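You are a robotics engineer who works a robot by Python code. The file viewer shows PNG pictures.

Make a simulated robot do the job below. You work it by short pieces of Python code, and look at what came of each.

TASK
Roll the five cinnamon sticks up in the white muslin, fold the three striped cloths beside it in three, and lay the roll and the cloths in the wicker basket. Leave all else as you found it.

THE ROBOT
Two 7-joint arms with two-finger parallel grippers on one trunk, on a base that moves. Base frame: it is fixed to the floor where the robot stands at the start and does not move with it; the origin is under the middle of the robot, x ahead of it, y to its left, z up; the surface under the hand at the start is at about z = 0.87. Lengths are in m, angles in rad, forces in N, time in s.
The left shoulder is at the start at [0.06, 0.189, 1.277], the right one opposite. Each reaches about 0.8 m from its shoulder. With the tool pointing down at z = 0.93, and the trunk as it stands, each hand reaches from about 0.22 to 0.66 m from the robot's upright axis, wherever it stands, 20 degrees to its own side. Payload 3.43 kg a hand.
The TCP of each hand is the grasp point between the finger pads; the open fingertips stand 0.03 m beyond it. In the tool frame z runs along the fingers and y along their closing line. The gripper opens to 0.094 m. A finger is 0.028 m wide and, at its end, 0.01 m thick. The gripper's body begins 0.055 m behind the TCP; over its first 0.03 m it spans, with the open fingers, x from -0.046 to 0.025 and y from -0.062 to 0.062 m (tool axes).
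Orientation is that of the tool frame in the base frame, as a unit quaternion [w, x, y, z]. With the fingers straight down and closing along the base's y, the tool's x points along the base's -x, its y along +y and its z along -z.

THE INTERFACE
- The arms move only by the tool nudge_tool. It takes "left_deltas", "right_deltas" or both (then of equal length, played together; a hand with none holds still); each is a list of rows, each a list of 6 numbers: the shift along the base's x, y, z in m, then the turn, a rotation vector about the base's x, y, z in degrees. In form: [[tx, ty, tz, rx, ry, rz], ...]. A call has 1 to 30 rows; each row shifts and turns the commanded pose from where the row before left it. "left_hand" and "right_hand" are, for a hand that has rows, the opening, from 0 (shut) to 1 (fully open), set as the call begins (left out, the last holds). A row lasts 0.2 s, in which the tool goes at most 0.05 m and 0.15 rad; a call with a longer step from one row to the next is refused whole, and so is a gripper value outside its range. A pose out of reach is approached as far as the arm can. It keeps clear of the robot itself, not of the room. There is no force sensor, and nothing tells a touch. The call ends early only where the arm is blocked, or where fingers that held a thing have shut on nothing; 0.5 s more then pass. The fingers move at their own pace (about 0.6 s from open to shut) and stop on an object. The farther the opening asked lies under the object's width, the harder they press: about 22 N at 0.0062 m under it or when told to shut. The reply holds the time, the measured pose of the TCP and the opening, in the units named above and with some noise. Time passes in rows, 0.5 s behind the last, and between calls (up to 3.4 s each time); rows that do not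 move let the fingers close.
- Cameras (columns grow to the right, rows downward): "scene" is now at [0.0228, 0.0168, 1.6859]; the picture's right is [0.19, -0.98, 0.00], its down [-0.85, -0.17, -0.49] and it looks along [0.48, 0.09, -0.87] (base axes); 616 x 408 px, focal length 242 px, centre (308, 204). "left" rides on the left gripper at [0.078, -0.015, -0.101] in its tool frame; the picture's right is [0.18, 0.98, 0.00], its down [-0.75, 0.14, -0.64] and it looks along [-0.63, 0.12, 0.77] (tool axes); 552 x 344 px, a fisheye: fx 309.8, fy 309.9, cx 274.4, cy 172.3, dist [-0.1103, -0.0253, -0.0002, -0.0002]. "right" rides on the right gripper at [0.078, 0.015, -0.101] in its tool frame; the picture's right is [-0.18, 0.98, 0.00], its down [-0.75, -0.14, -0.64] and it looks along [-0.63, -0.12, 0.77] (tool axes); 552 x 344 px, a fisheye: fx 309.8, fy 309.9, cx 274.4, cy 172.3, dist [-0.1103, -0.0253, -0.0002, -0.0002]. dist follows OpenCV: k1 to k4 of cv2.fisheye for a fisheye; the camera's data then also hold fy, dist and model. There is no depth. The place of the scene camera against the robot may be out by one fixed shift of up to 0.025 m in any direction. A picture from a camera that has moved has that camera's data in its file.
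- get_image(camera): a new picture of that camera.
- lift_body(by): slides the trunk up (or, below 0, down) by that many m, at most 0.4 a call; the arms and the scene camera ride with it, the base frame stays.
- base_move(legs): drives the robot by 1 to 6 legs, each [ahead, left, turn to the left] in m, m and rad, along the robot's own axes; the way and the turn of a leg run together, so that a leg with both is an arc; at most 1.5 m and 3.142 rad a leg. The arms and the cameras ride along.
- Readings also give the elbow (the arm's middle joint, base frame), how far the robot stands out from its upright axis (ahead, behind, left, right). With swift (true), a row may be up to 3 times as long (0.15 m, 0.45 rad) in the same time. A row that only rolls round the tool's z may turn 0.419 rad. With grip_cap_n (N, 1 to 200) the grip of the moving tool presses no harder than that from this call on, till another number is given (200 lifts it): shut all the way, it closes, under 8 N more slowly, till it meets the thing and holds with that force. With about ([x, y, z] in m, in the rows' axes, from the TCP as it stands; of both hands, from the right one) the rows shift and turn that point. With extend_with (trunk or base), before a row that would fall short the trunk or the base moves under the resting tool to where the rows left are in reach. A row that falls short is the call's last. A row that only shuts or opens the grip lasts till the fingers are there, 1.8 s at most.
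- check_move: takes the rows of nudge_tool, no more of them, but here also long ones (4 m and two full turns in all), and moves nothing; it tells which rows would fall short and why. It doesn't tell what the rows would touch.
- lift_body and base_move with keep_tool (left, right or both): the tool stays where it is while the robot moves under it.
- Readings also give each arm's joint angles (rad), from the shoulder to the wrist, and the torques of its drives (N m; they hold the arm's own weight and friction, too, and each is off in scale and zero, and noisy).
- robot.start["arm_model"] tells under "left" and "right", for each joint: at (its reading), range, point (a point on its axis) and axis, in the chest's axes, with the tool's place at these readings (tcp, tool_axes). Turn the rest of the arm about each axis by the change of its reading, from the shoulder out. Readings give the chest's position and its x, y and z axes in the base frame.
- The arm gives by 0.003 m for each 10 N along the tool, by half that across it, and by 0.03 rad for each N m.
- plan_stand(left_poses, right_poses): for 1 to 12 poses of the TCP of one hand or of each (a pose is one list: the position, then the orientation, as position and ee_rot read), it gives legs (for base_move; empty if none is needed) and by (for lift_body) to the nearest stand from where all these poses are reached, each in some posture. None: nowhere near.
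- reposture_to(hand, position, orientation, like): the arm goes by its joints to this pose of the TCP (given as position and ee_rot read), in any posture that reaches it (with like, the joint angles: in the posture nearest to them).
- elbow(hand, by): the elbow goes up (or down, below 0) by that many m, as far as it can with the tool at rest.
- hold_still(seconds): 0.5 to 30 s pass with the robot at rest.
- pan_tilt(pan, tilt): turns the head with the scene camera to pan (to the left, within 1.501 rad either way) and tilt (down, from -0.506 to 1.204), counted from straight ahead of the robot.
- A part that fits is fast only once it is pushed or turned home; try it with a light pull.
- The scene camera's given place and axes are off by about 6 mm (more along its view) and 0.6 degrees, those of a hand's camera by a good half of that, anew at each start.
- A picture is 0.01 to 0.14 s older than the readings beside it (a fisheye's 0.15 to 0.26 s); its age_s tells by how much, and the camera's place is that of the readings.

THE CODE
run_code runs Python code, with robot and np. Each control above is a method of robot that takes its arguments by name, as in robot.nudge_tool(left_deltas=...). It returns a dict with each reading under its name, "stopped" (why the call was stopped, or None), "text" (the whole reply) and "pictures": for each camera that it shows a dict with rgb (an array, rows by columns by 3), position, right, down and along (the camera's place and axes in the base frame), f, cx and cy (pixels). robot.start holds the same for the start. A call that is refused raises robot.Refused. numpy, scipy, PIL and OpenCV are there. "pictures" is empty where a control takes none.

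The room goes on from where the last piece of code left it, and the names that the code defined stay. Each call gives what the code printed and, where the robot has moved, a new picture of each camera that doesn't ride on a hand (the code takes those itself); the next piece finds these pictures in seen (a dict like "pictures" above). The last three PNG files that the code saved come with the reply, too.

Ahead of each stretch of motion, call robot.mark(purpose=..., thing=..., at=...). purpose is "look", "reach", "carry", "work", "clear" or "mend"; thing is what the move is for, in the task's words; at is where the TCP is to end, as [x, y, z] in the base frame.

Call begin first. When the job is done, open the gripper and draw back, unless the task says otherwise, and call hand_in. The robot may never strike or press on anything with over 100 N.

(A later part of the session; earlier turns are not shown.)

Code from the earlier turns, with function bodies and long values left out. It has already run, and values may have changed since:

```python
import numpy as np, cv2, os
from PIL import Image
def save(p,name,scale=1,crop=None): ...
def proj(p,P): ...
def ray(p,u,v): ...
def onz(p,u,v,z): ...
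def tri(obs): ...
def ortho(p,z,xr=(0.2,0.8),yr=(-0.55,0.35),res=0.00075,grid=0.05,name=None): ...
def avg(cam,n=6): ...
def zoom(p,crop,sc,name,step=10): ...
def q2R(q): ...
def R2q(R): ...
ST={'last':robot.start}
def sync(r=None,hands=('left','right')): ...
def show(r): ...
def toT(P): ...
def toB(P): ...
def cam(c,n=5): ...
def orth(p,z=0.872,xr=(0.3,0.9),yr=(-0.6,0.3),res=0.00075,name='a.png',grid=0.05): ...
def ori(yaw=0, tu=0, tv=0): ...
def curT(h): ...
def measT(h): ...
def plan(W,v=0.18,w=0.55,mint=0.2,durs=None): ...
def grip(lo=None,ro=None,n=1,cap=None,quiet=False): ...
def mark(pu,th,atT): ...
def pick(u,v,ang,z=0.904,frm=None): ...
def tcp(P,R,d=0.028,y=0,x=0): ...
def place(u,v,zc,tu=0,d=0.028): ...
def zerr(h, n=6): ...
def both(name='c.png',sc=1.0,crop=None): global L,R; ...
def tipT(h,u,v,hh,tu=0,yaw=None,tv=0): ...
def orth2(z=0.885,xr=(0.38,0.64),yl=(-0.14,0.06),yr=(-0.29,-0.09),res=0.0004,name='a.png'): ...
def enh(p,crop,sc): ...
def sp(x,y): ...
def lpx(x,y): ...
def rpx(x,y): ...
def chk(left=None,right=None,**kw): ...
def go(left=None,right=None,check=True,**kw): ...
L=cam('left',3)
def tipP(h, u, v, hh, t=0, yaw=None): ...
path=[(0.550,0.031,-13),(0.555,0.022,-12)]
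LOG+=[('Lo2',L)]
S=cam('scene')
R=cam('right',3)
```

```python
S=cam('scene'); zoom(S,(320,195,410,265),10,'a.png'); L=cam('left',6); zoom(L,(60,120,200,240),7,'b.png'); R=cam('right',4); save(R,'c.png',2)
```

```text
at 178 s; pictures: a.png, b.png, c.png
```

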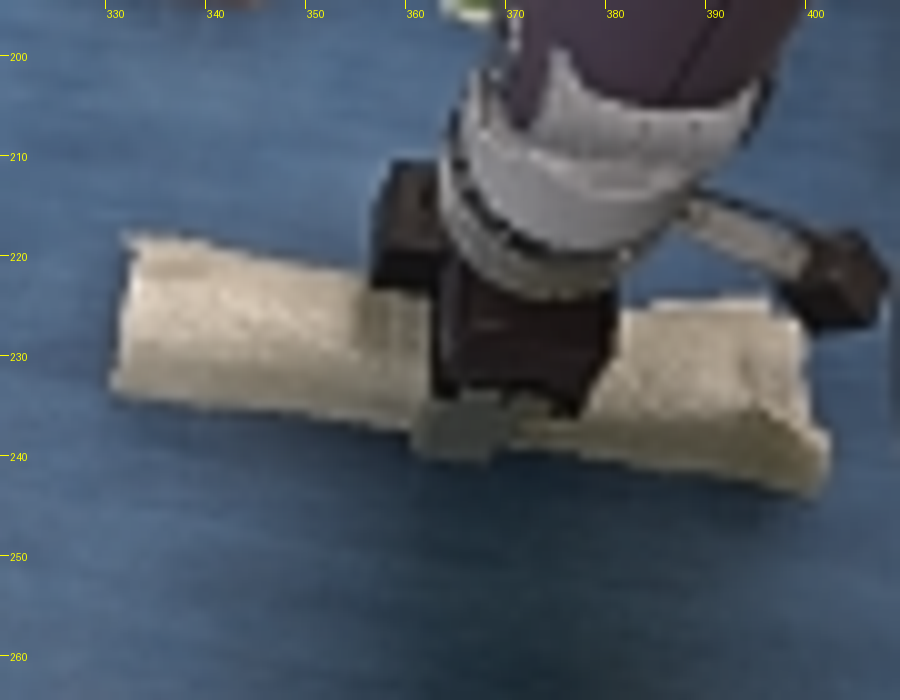

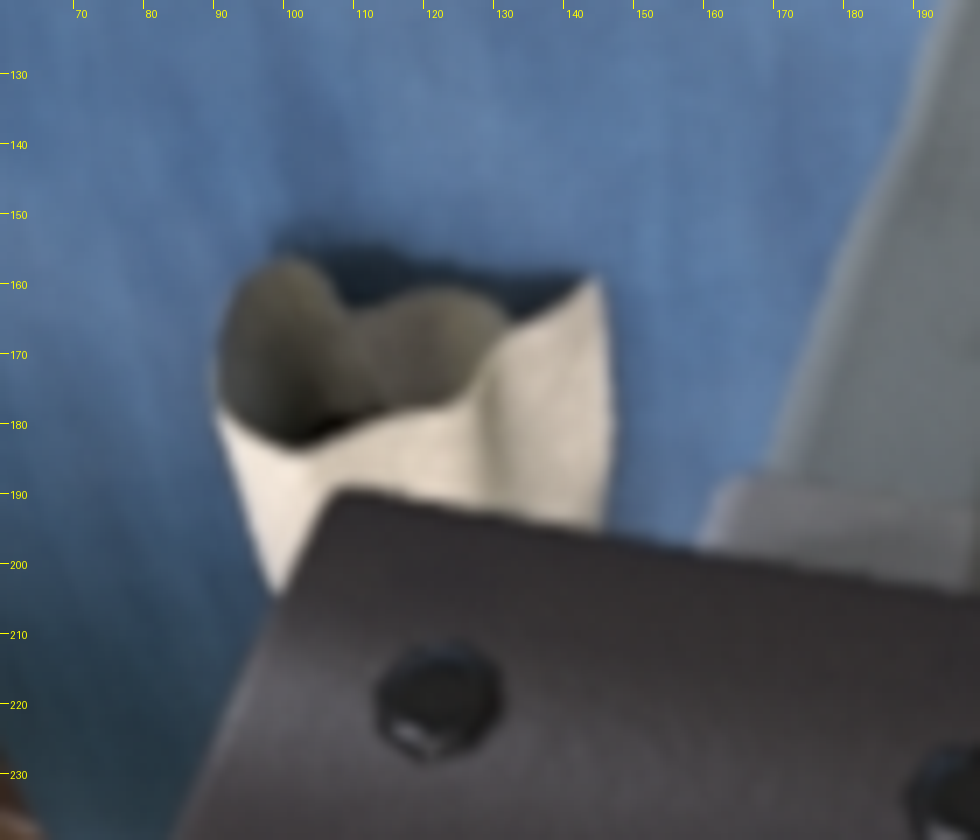

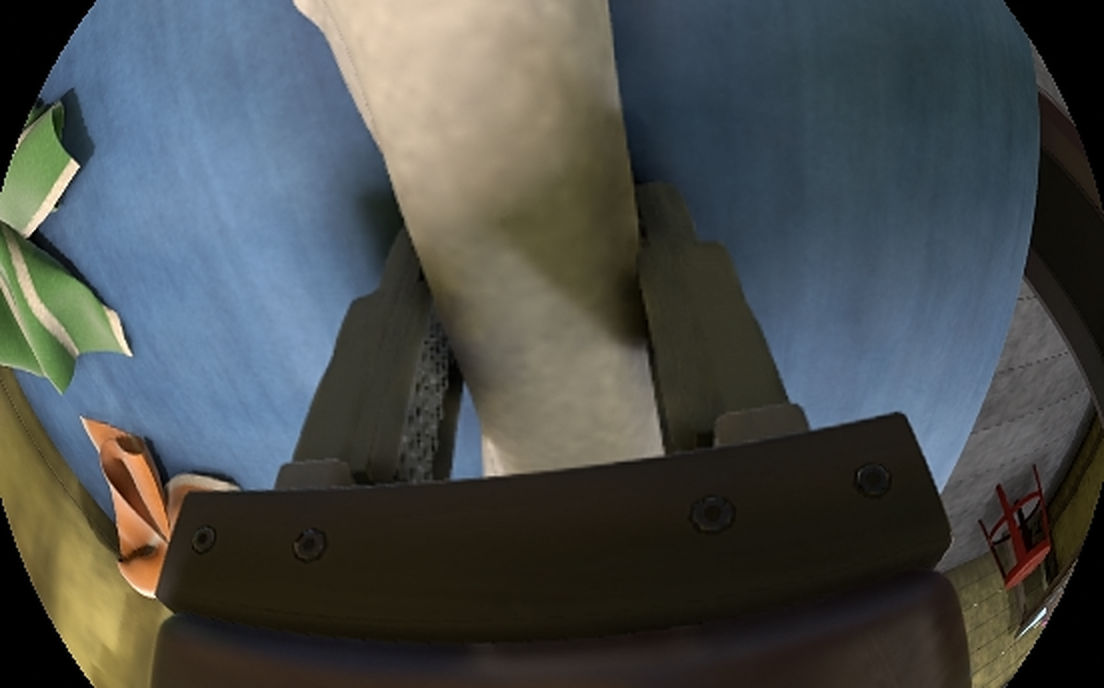

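```python
mark('carry','roll',tipT('right',0.47,-0.22,0.004)[0])
go(right=[tipT('right',0.508,-0.118,0.03,yaw=92)],v=0.04)
S=cam('scene'); zoom(S,(320,195,410,265),10,'a.png'); L=cam('left',6); zoom(L,(50,120,190,240),7,'b.png'); R=cam('right',4); save(R,'c.png',2)
for px in [(537,246),(521,183),(420,170),(420,232)]: print(px,onz(S,*px,0.947).round(3))
```

```text
t 179.1 stopped None
left [0.6399 0.2141 1.015 ] err mm [-0.   0.3  0.8] deg [-0.3  0.2  0.2] open 0.0398 q [-0.13  0.76  0.57  1.05  0.    0.75 -1.44] tau [0.14, -14.61, -8.99, -5.53, -0.06, 0.05, 0.15]
right [ 0.5181 -0.0602  0.9313] err mm [ 0.  -0.5  0.1] deg [ 0.2  0.3 -0.4] open 0.0414 q [-0.16  0.87  0.32  1.88  0.04  0.06 -1.49] tau [0.51, -10.86, -7.87, -1.24, -0.01, 0.04, 0.18]
(537, 246) [ 0.523 -0.651  0.947]
(521, 183) [ 0.771 -0.659  0.947]
(420, 170) [ 0.765 -0.296  0.947]
(420, 232) [ 0.504 -0.286  0.947]
at 181 s; pictures: scene, a.png, b.png, c.png
```

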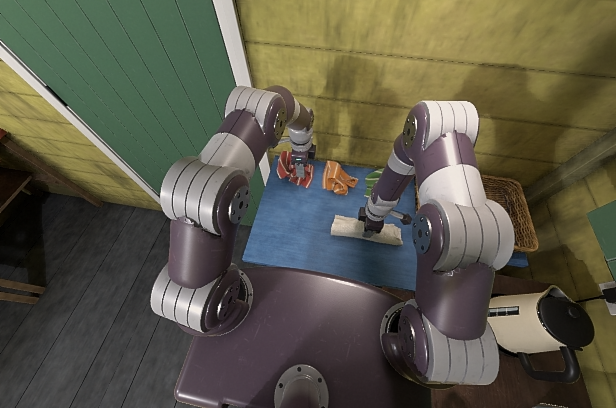

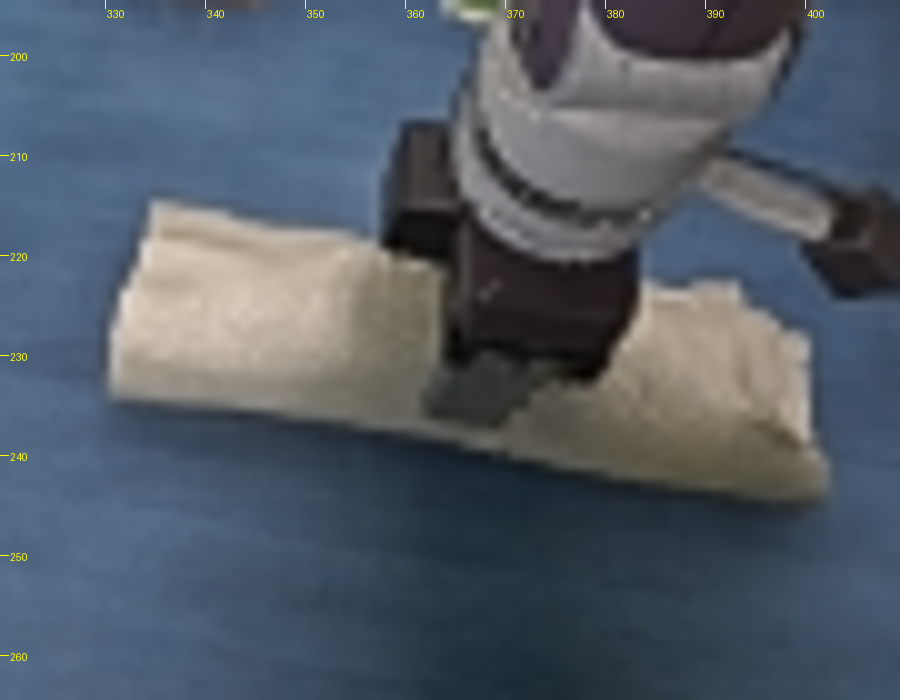

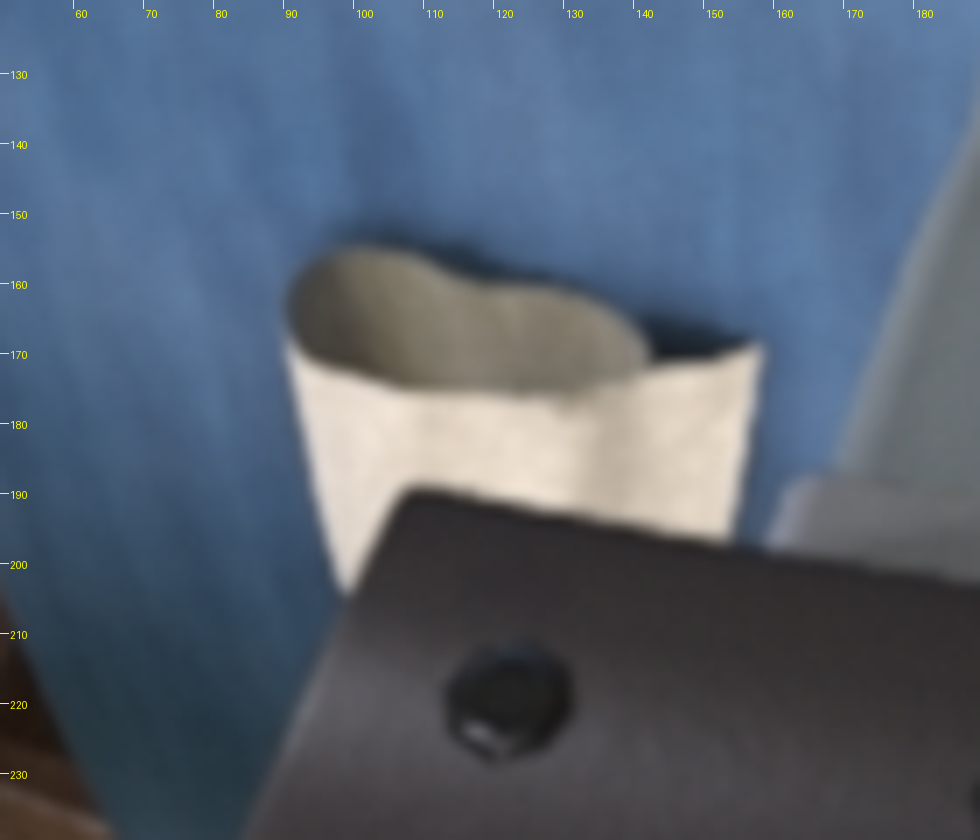

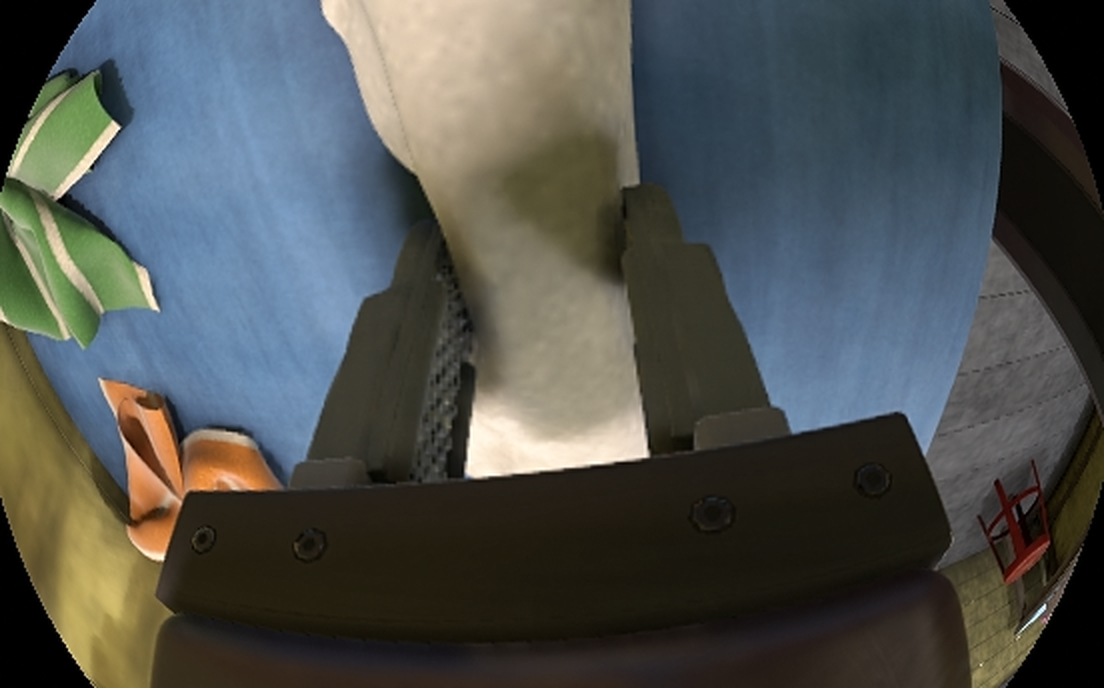

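```python
r=grip(ro=0.0,cap=6,n=1)
go(right=[tipT('right',0.508,-0.118,0.055,yaw=92)],v=0.03)
S=cam('scene'); zoom(S,(320,195,410,265),10,'a.png'); L=cam('left',6); zoom(L,(50,120,190,240),7,'b.png'); R=cam('right',4); save(R,'c.png',2)
```

```text
t 184.7 stopped None
left [0.6397 0.2142 1.015 ] err mm [-0.2  0.4  0.8] deg [-0.2  0.1  0.2] open 0.0398 q [-0.13  0.76  0.57  1.05  0.    0.75 -1.44] tau [-0.11, -14.35, -9.13, -5.84, -0.02, 0.11, 0.16]
right [ 0.5181 -0.0596  0.9323] err mm [0.  0.1 1.1] deg [ 0.1  0.3 -0.4] open 0.0065 q [-0.16  0.87  0.32  1.88  0.05  0.07 -1.5 ] tau [0.12, -9.93, -7.39, -0.85, 0.02, 0.16, 0.1]
t 186.2 stopped None
left [0.6399 0.2141 1.015 ] err mm [-0.   0.3  0.8] deg [-0.3  0.2  0.2] open 0.0398 q [-0.13  0.76  0.57  1.05  0.    0.75 -1.44] tau [0.25, -14.73, -9.17, -5.28, -0.04, 0.05, 0.16]
right [ 0.518  -0.0597  0.956 ] err mm [-0.1  0.  -0.2] deg [ 0.1  0.3 -0.3] open 0.0031 q [-0.17  0.8   0.31  1.93  0.03  0.1  -1.48] tau [0.4, -11.22, -8.65, -1.73, -0.05, 0.11, 0.17]
at 187 s; pictures: scene, a.png, b.png, c.png
```

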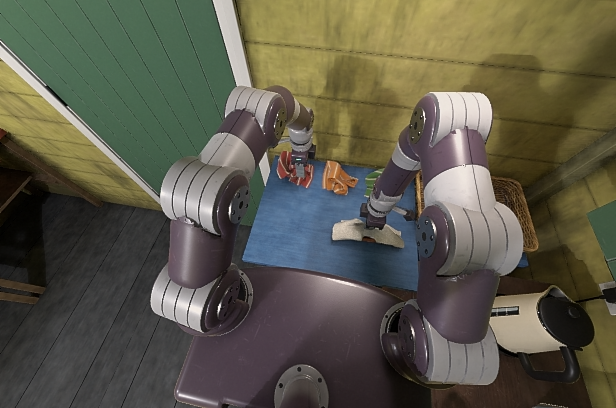

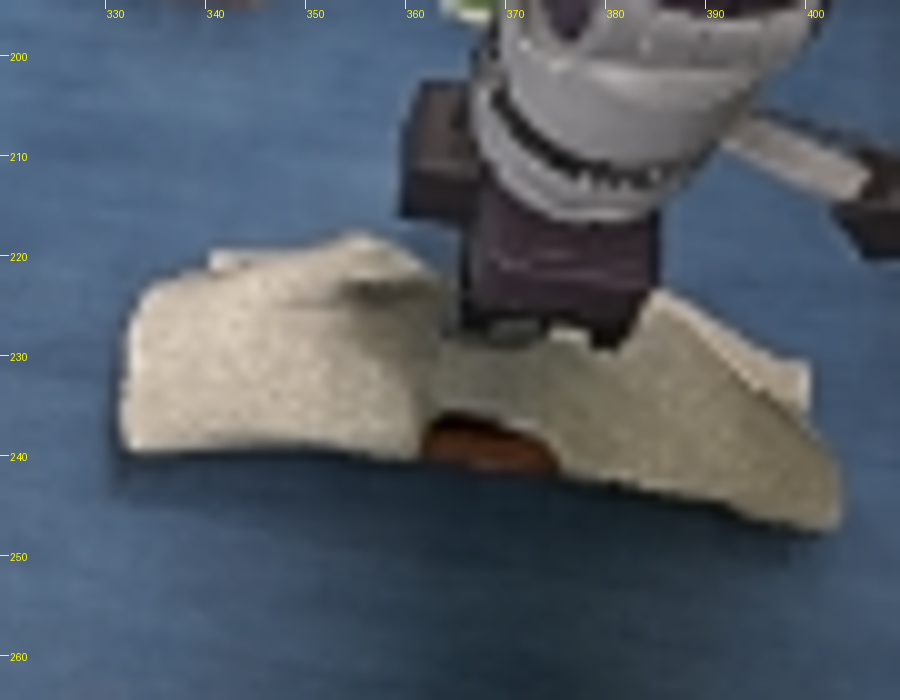

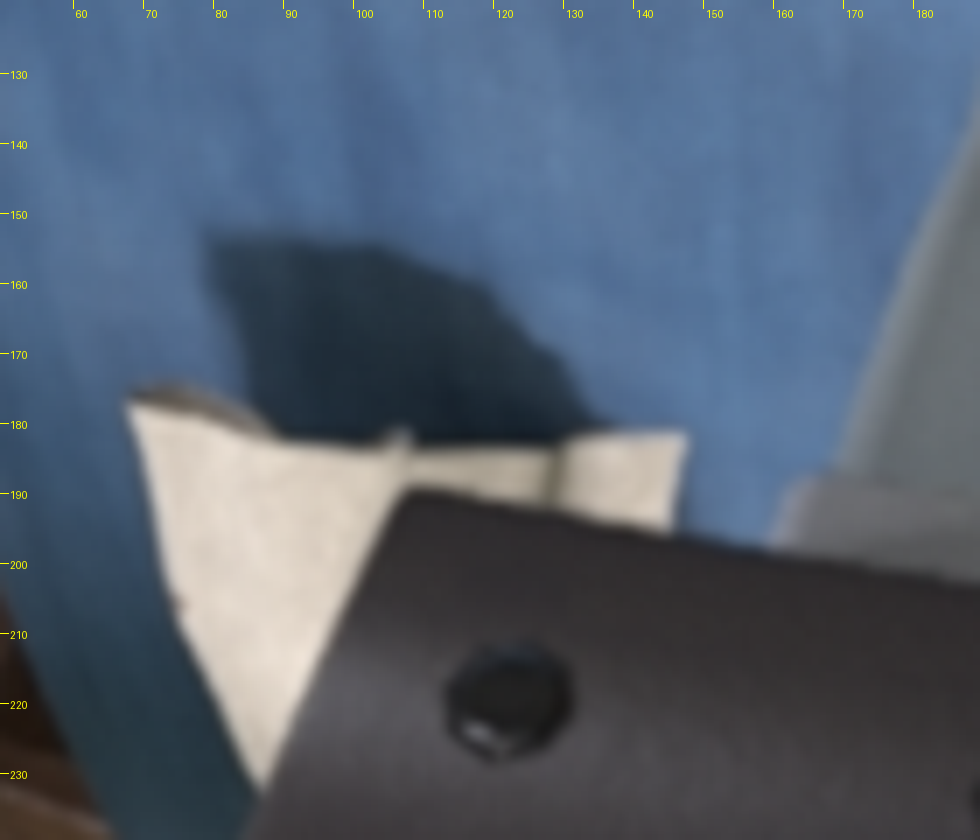

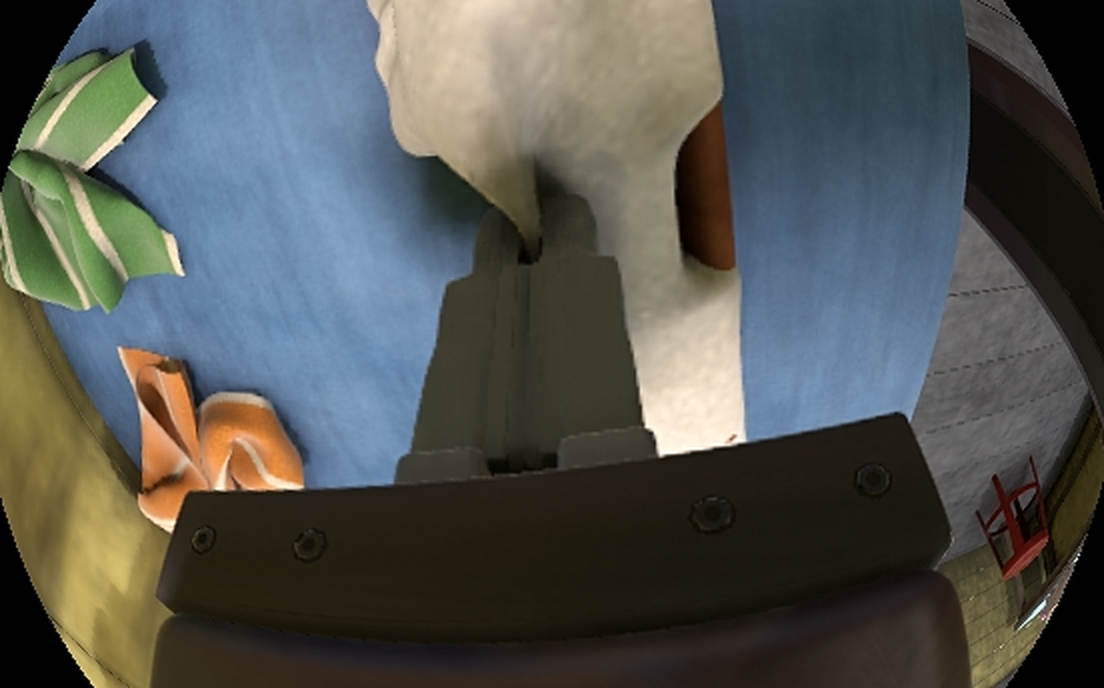

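```python
mark('mend','roll',tipT('right',0.508,-0.118,0.03)[0])
go(right=[tipT('right',0.508,-0.118,0.034,yaw=92)],v=0.03,quiet=True)
R=cam('right',3); save(R,'a.png',1.5)
grip(ro=0.03,n=1,cap=6,quiet=True)
R=cam('right',3); save(R,'b.png',1.5)
go(right=[tipT('right',0.508,-0.118,0.07,yaw=92)],ro=0.07,v=0.04,cap=20)
R=cam('right',4); save(R,'c.png',2)
```

```text
t 191.3 stopped None
left [0.6399 0.2141 1.015 ] err mm [-0.   0.3  0.8] deg [-0.3  0.2  0.2] open 0.0398 q [-0.13  0.76  0.57  1.05  0.    0.75 -1.44] tau [0.13, -14.59, -9.26, -5.76, -0.03, 0.06, 0.17]
right [ 0.5181 -0.0602  0.9714] err mm [ 0.  -0.5  0.2] deg [ 0.1  0.5 -0.3] open 0.07 q [-0.16  0.75  0.31  1.95  0.02  0.14 -1.47] tau [0.95, -11.11, -8.49, -1.52, 0.03, 0.03, 0.11]
at 191 s; pictures: scene, a.png, b.png, c.png
```

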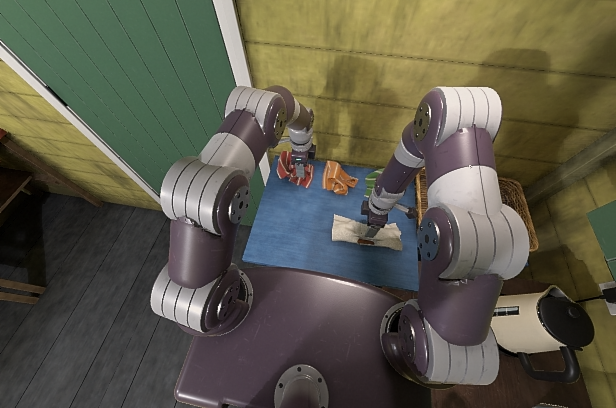

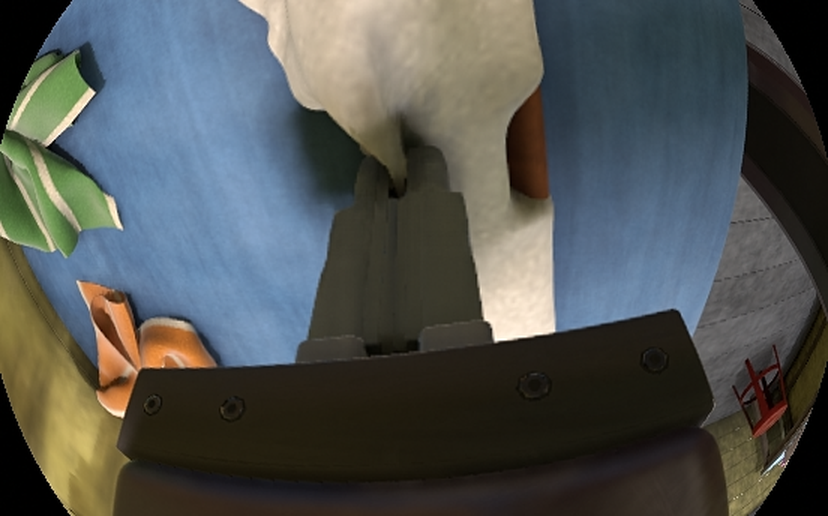

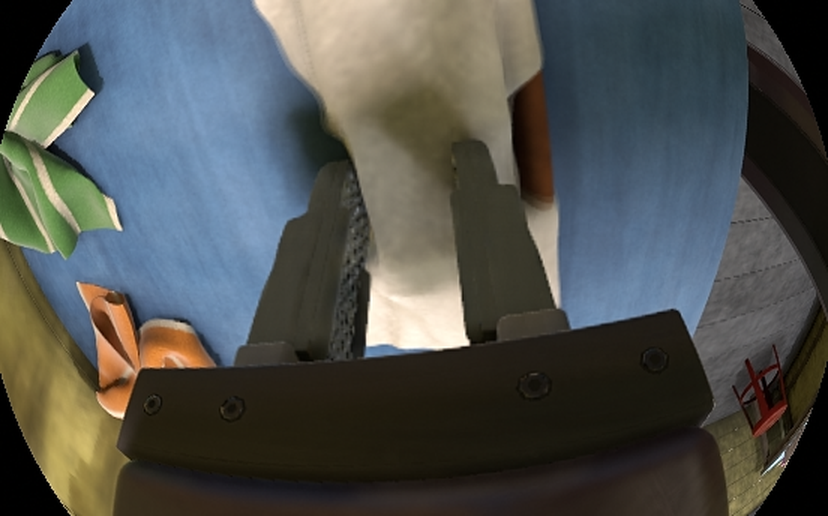

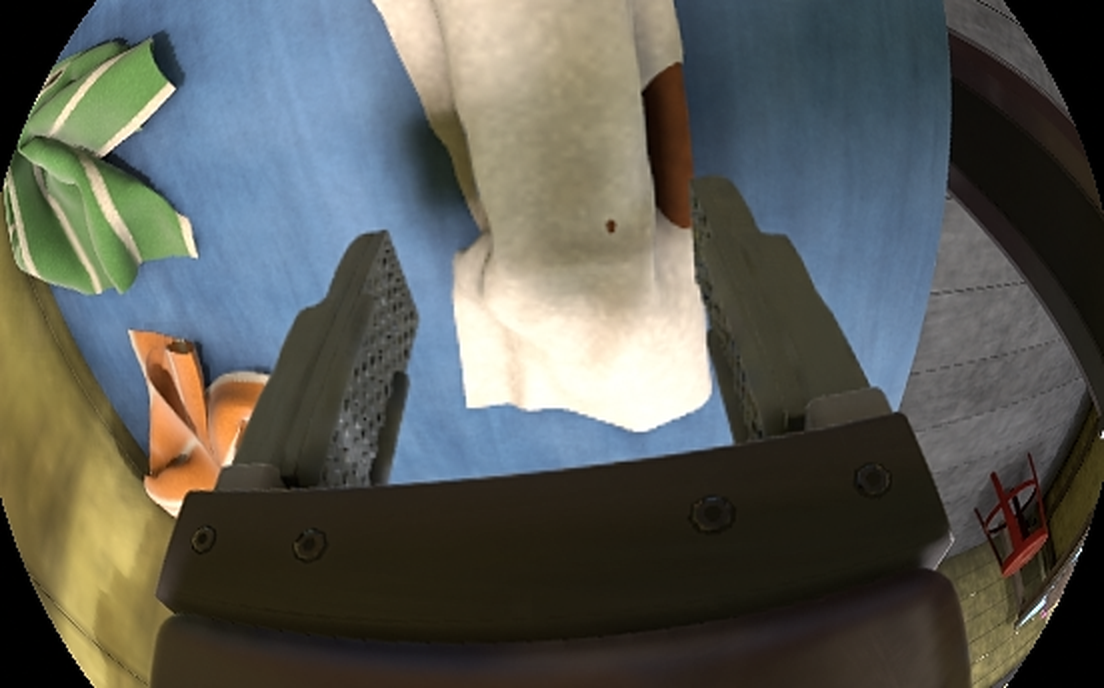

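```python
mark('mend','white muslin, outer end',tipT('left',0.545,-0.005,0.003)[0])
go(left=[tipT('left',0.59,0.03,0.07),tipT('left',0.545,-0.003,0.05)],right=[tipT('right',0.53,-0.19,0.07),tipT('right',0.545,-0.218,0.05)],lo=0.04,ro=0.04,v=0.15)
both('c.png',sc=1.2)
S=cam('scene'); zoom(S,(320,195,410,265),10,'b.png')
orth2(z=0.882,xr=(0.43,0.61),yl=(-0.12,0.06),yr=(-0.28,-0.10),res=0.0003)
```

```text
t 193.4 stopped None
left [0.5419 0.0586 0.9544] err mm [ 0.1 -0.1  0.2] deg [0.1 0.1 0.3] open 0.0398 q [-0.52  0.7   0.75  1.22 -0.    0.48 -1.04] tau [0.45, -12.47, -8.36, -5.14, 0.01, 0.16, 0.12]
right [ 0.5661 -0.1555  0.9505] err mm [-0.1 -0.6 -0.7] deg [-0.   0.3 -0. ] open 0.0401 q [ 0.12  0.86  0.28  1.79  0.    0.21 -1.7 ] tau [-0.1, -11.98, -8.52, -1.92, -0.07, -0.09, 0.13]
at 193 s; pictures: scene, c.png, b.png, a.png
```

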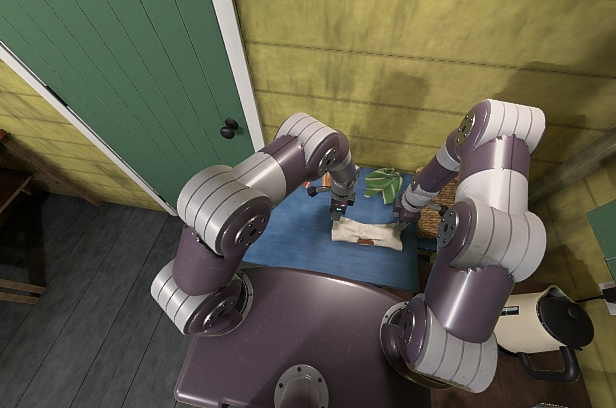

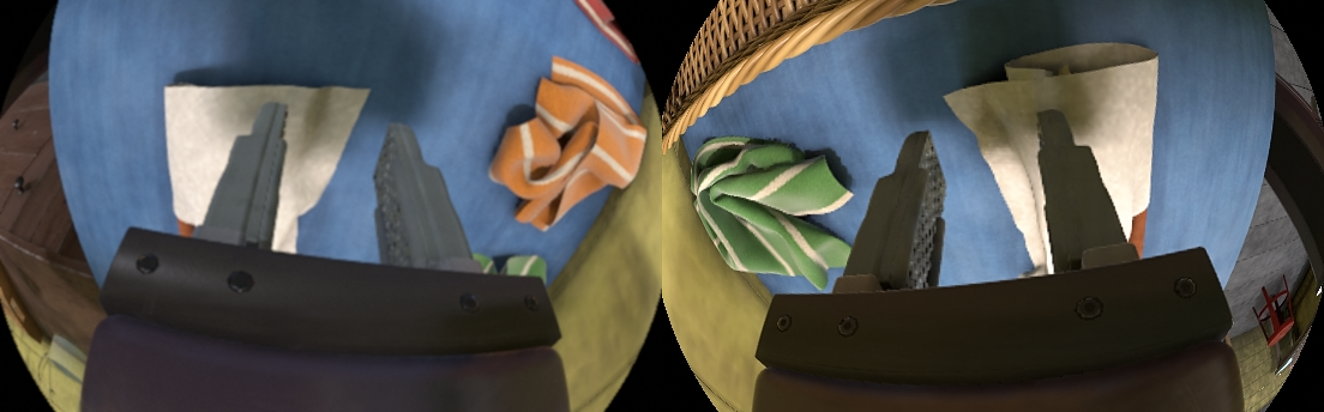

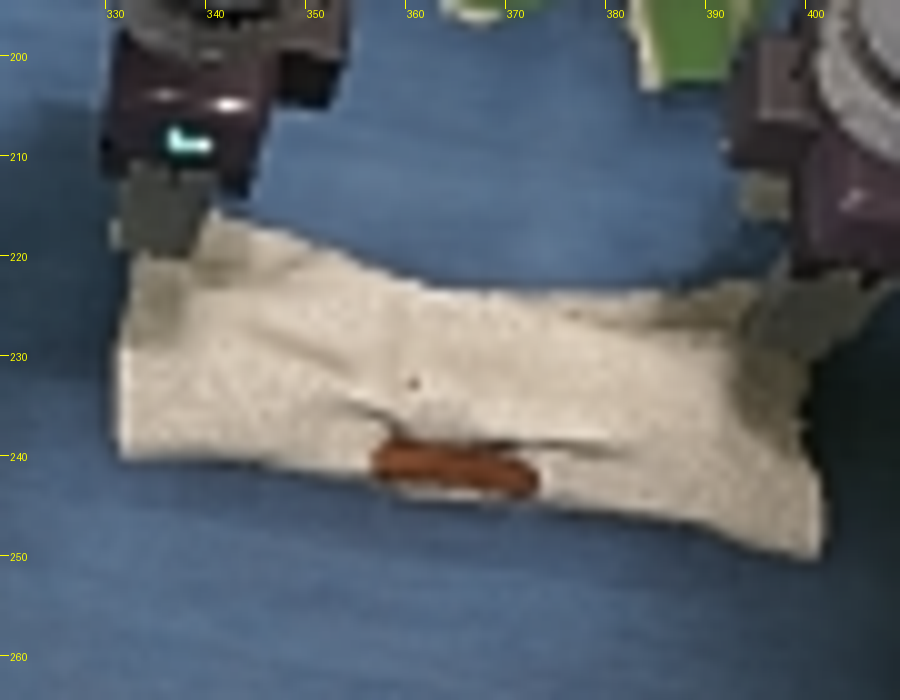

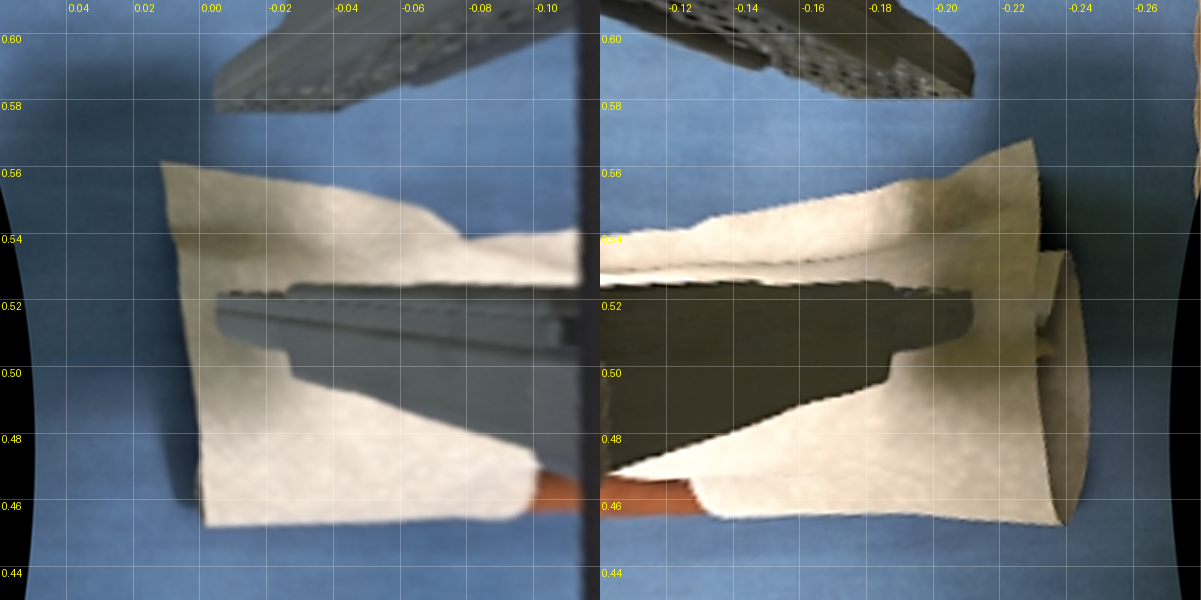

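```python
go(left=[tipT('left',0.556,-0.006,0.025,-2),tipT('left',0.556,-0.006,0.0005,-2)],right=[tipP('right',0.558,-0.216,0.025,-2),tipP('right',0.558,-0.216,0.0,-2)],lo=0.031,ro=0.035,v=[0.08,0.04],quiet=True)
print(zerr('left',3),zerr('right',3))
both('a.png',sc=2.4,crop=(150,30,410,220))
```

```text
[-1.   0.2  0.1] [1.6 0.5 0.7]
at 195 s; pictures: scene, a.png
```

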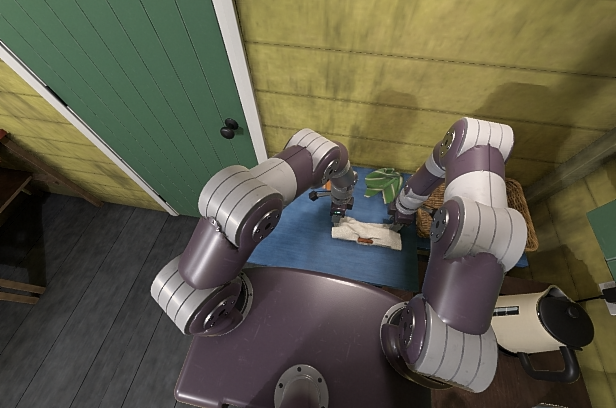

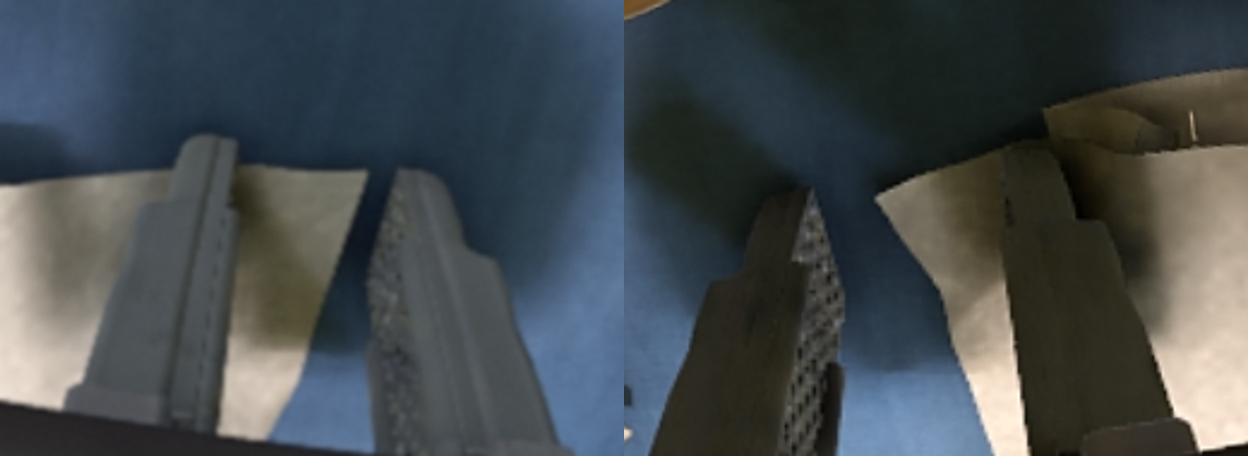

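```python
go(left=[tipT('left',0.555,-0.006,-0.0012,-2),tipT('left',0.542,-0.006,-0.0012,-2)],right=[tipP('right',0.557,-0.216,-0.0014,-2),tipP('right',0.542,-0.216,-0.0014,-2)],lo=0,ro=0,cap=7,durs=[0.2,1.4])
r=ST['last']
if min(r['left_opening'],r['right_opening'])>0.0005 and max(r['left_opening'],r['right_opening'])<0.006:
    path=[(0.538,0.03),(0.505,0.072),(0.46,0.085)]
    go(left=[tipT('left',u,-0.006,h) for u,h in path],right=[tipT('right',u,-0.216,h) for u,h in path],lo=0,ro=0,cap=15,v=0.07)
both('c.png',sc=1.2)
```

```text
t 197.0 stopped None
left [0.5403 0.0553 0.9045] err mm [ 0.1 -0.2  1.5] deg [-0.1  0.2  0.2] open 0.0018 q [-0.51  0.87  0.72  1.11  0.04  0.47 -1.09] tau [0.01, -11.81, -6.77, -3.77, -0.04, 0.27, 0.17]
right [ 0.564  -0.1541  0.9007] err mm [-0.  -0.8  0.9] deg [ 0.2  0.4 -0.2] open 0.0031 q [ 0.12  1.02  0.3   1.67  0.01  0.2  -1.7 ] tau [0.33, -11.47, -8.05, -0.95, 0.01, 0.05, 0.15]
t 199.7 stopped None
left [0.4578 0.0458 0.9903] err mm [ 0.1 -0.3  1.1] deg [-0.1  0.1  0.3] open 0.002 q [-0.64  0.4   0.86  1.52  0.    0.35 -0.92] tau [-0.2, -10.36, -7.95, -4.27, 0.04, 0.15, 0.08]
right [ 0.4809 -0.1631  0.9864] err mm [-0.6 -0.6  0.2] deg [ 0.2  0.4 -0.3] open 0.0016 q [ 0.15  0.61  0.41  2.1   0.04  0.03 -1.76] tau [0.43, -9.06, -8.11, -1.66, -0.05, 0.05, 0.12]
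at 200 s; pictures: scene, c.png
```

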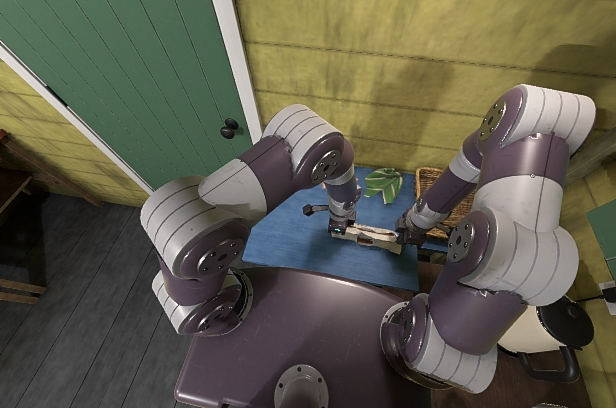

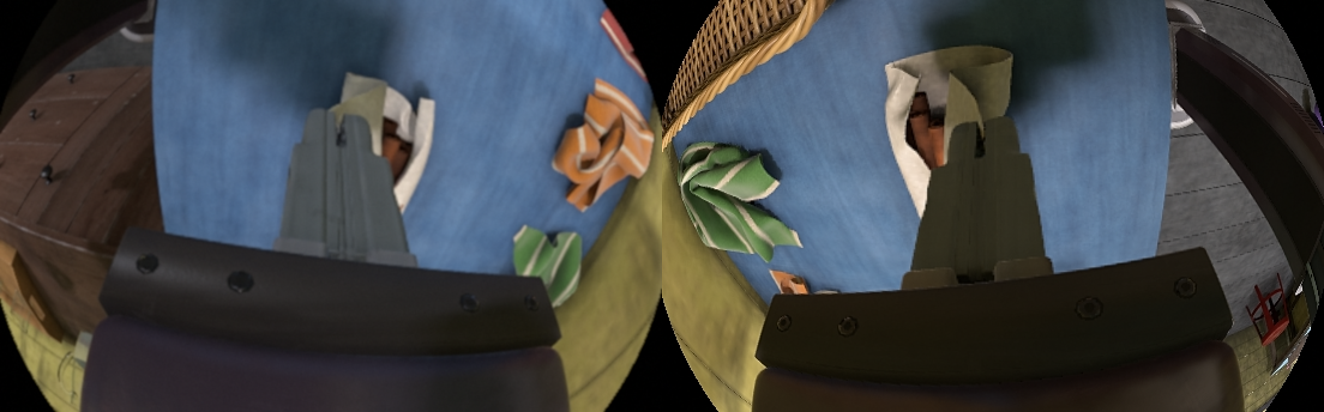

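```python
path=[(0.415,0.07),(0.385,0.04),(0.374,0.012)]
go(left=[tipT('left',u,-0.006,h) for u,h in path],right=[tipT('right',u,-0.216,h) for u,h in path],v=0.07)
both('c.png',sc=1.2)
S=cam('scene'); zoom(S,(320,205,410,285),10,'b.png')
Image.fromarray(np.hstack([np.array(Image.fromarray(L['rgb']).crop((310,90,500,250)).resize((665,560),Image.BICUBIC)),np.array(Image.fromarray(R['rgb']).crop((40,90,230,250)).resize((665,560),Image.BICUBIC))])).save('a.png')
```

```text
t 202.3 stopped None
left [0.3728 0.0365 0.9171] err mm [0.5 0.1 0.9] deg [0.  0.  0.3] open 0.002 q [-0.82  0.49  1.03  1.56 -0.01  0.06 -0.72] tau [-0.14, -9.61, -5.94, -2.48, 0.02, 0.09, 0.15]
right [ 0.3964 -0.1729  0.9131] err mm [ 0.4 -0.6 -0.1] deg [ 0.2  0.4 -0.3] open 0.0016 q [ 0.22  0.76  0.66  2.11 -0.01 -0.38 -1.79] tau [0.43, -8.71, -6.09, 1.02, 0.04, 0.02, 0.16]
at 202 s; pictures: scene, c.png, b.png, a.png
```

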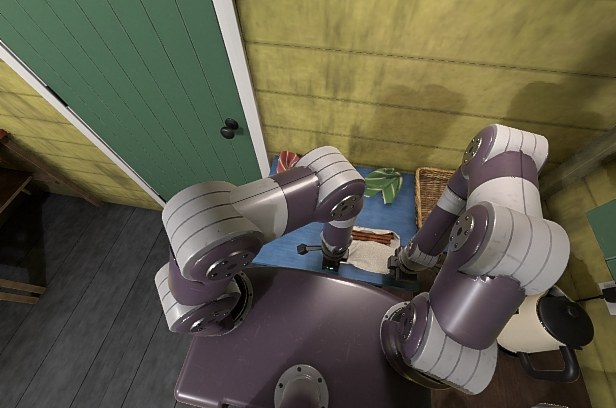

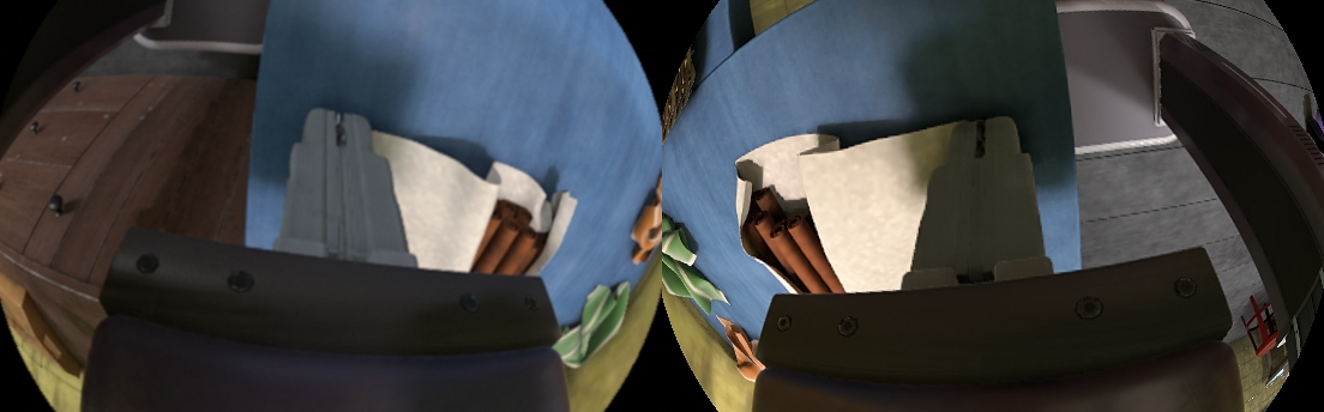

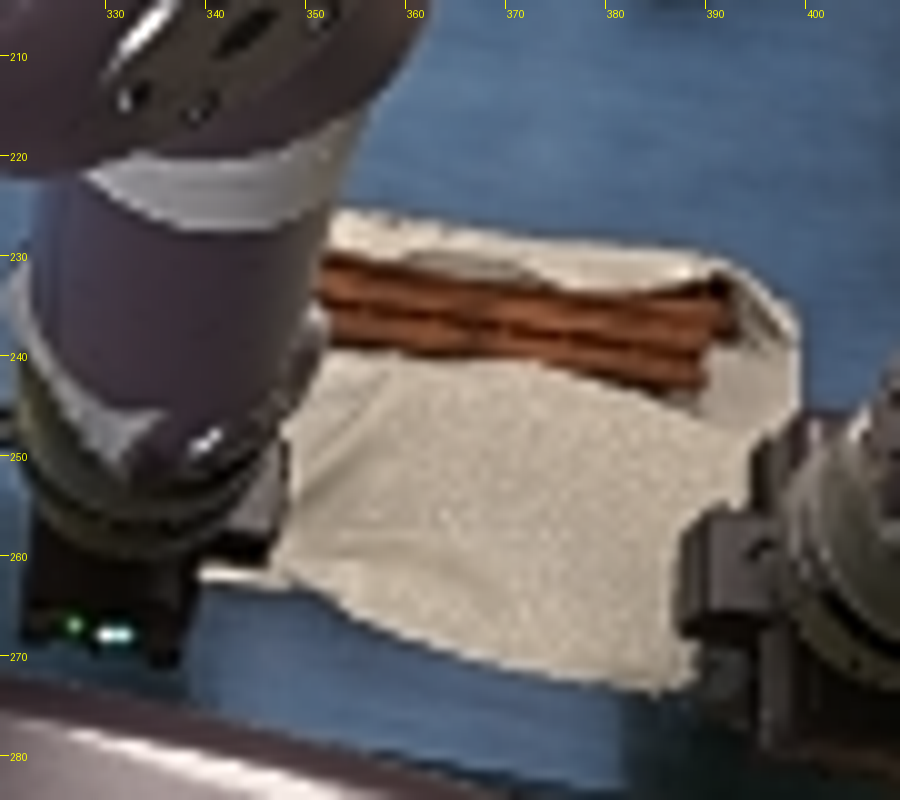

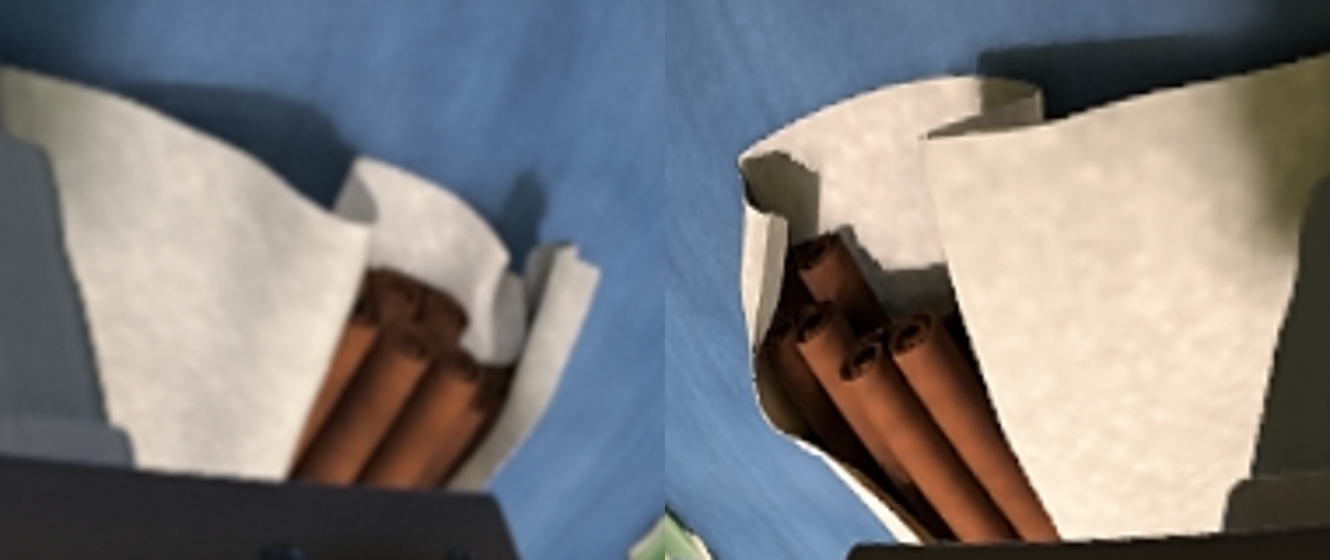

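```python
go(left=[tipT('left',0.350,-0.006,0.012)],right=[tipT('right',0.350,-0.216,0.012)],v=0.03)
both('c.png',sc=1.2)
S=cam('scene'); zoom(S,(320,205,410,285),10,'b.png')
Image.fromarray(np.hstack([np.array(Image.fromarray(L['rgb']).crop((310,90,500,250)).resize((665,560),Image.BICUBIC)),np.array(Image.fromarray(R['rgb']).crop((40,90,230,250)).resize((665,560),Image.BICUBIC))])).save('a.png')
```

```text
t 203.7 stopped None
left [0.3491 0.0329 0.9167] err mm [ 0.7 -0.8  0.5] deg [0.2 0.  0.3] open 0.002 q [-0.89  0.45  1.08  1.58 -0.03  0.03 -0.64] tau [-0.19, -8.98, -5.84, -2.54, -0.1, 0.12, 0.22]
right [ 0.3723 -0.1763  0.9135] err mm [ 0.1 -1.3  0.3] deg [-0.   0.3 -0.3] open 0.0016 q [ 0.25  0.75  0.71  2.15  0.01 -0.46 -1.83] tau [0.16, -8.16, -5.49, 1.14, 0.1, 0.09, 0.09]
at 204 s; pictures: scene, c.png, b.png, a.png
```

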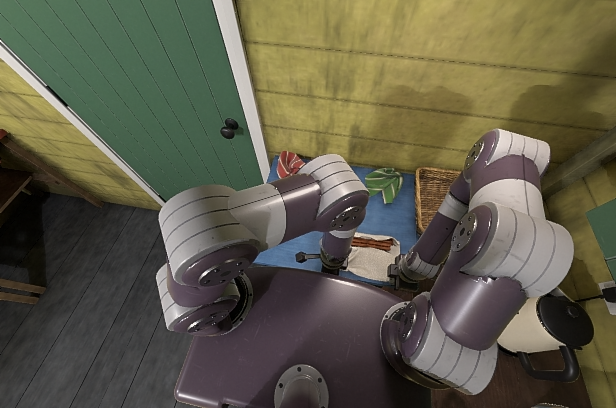

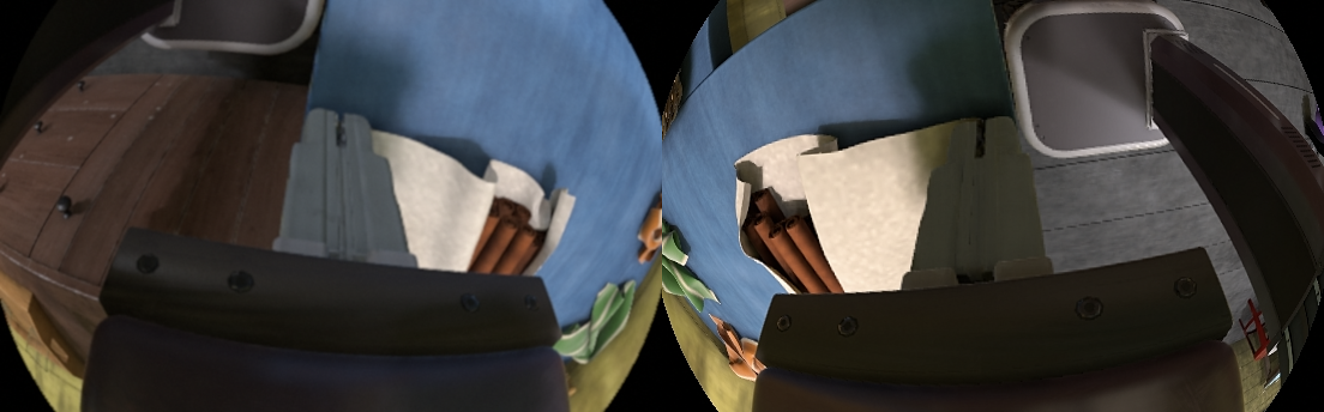

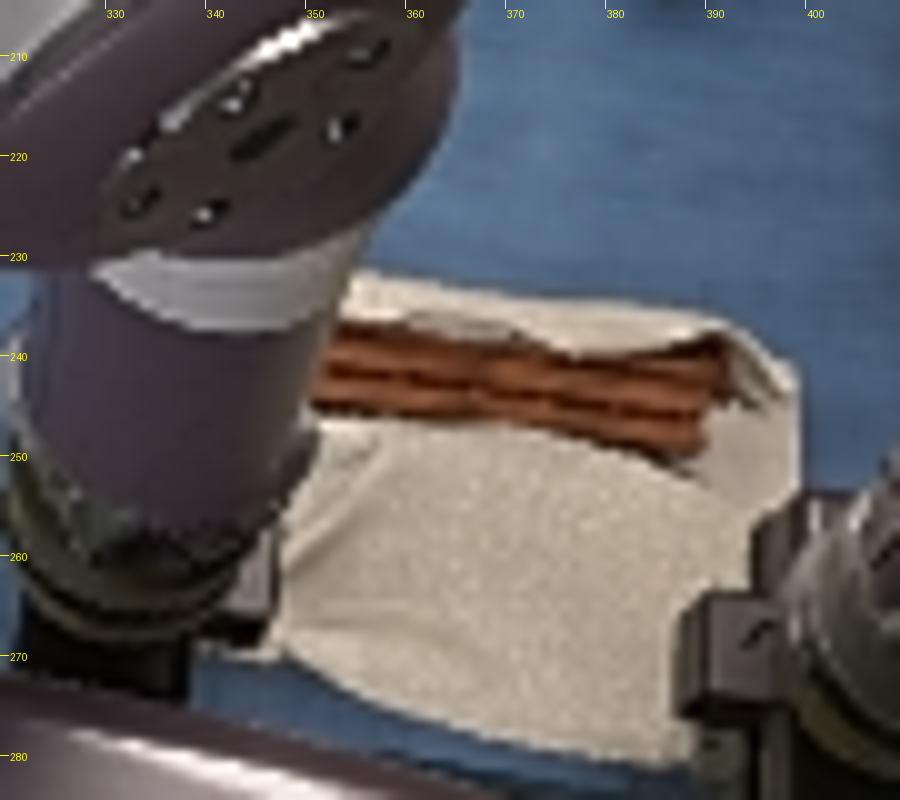

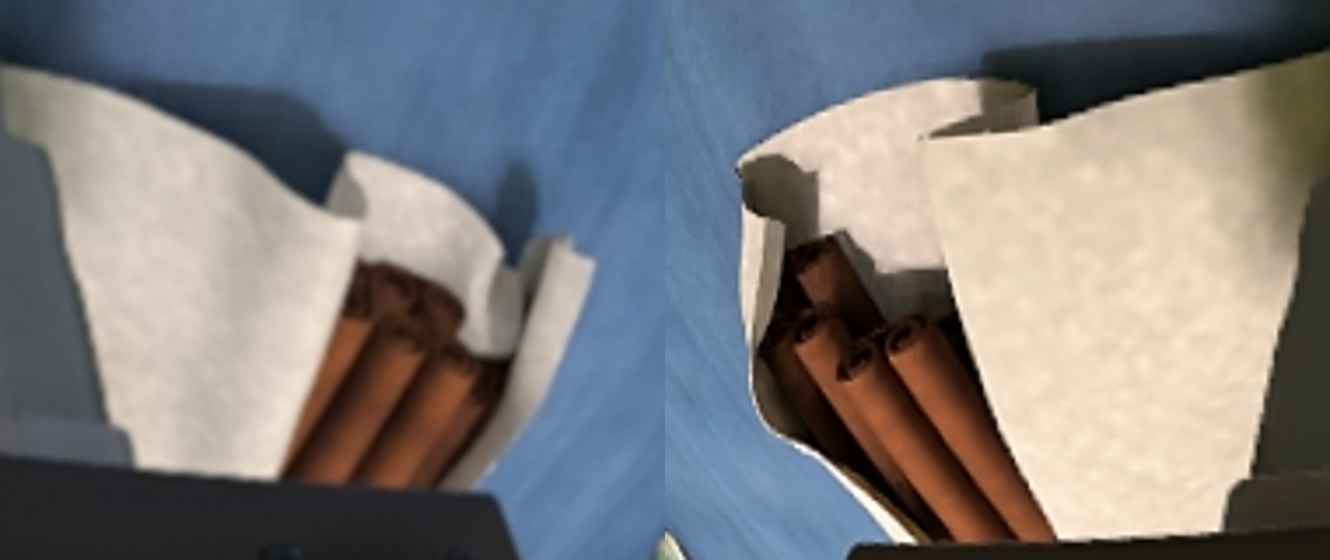

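```python
mark('mend','white muslin',tipT('left',0.45,-0.006,0.17)[0])
path=[(0.375,0.055),(0.425,0.095),(0.45,0.125),(0.455,0.165)]
go(left=[tipT('left',u,-0.006,h) for u,h in path],right=[tipT('right',u,-0.216,h) for u,h in path],v=[0.1,0.08,0.04,0.03])
both('c.png',sc=1.2)
S=cam('scene'); zoom(S,(310,185,430,285),8,'b.png')
```

```text
t 207.9 stopped None
left [0.4531 0.0459 1.0698] err mm [0.3 0.4 0.6] deg [-0.2  0.2  0.3] open 0.002 q [-0.65  0.16  0.84  1.6   0.01  0.54 -0.92] tau [0.33, -9.26, -8.42, -5.25, -0.06, 0.18, 0.12]
right [ 0.4766 -0.1632  1.066 ] err mm [ 0.1 -0.1 -0.2] deg [-0.   0.5 -0.2] open 0.0016 q [ 0.15  0.39  0.27  2.24 -0.01  0.24 -1.72] tau [-0.09, -7.73, -7.93, -2.51, 0.05, 0.02, 0.09]
at 208 s; pictures: scene, c.png, b.png
```

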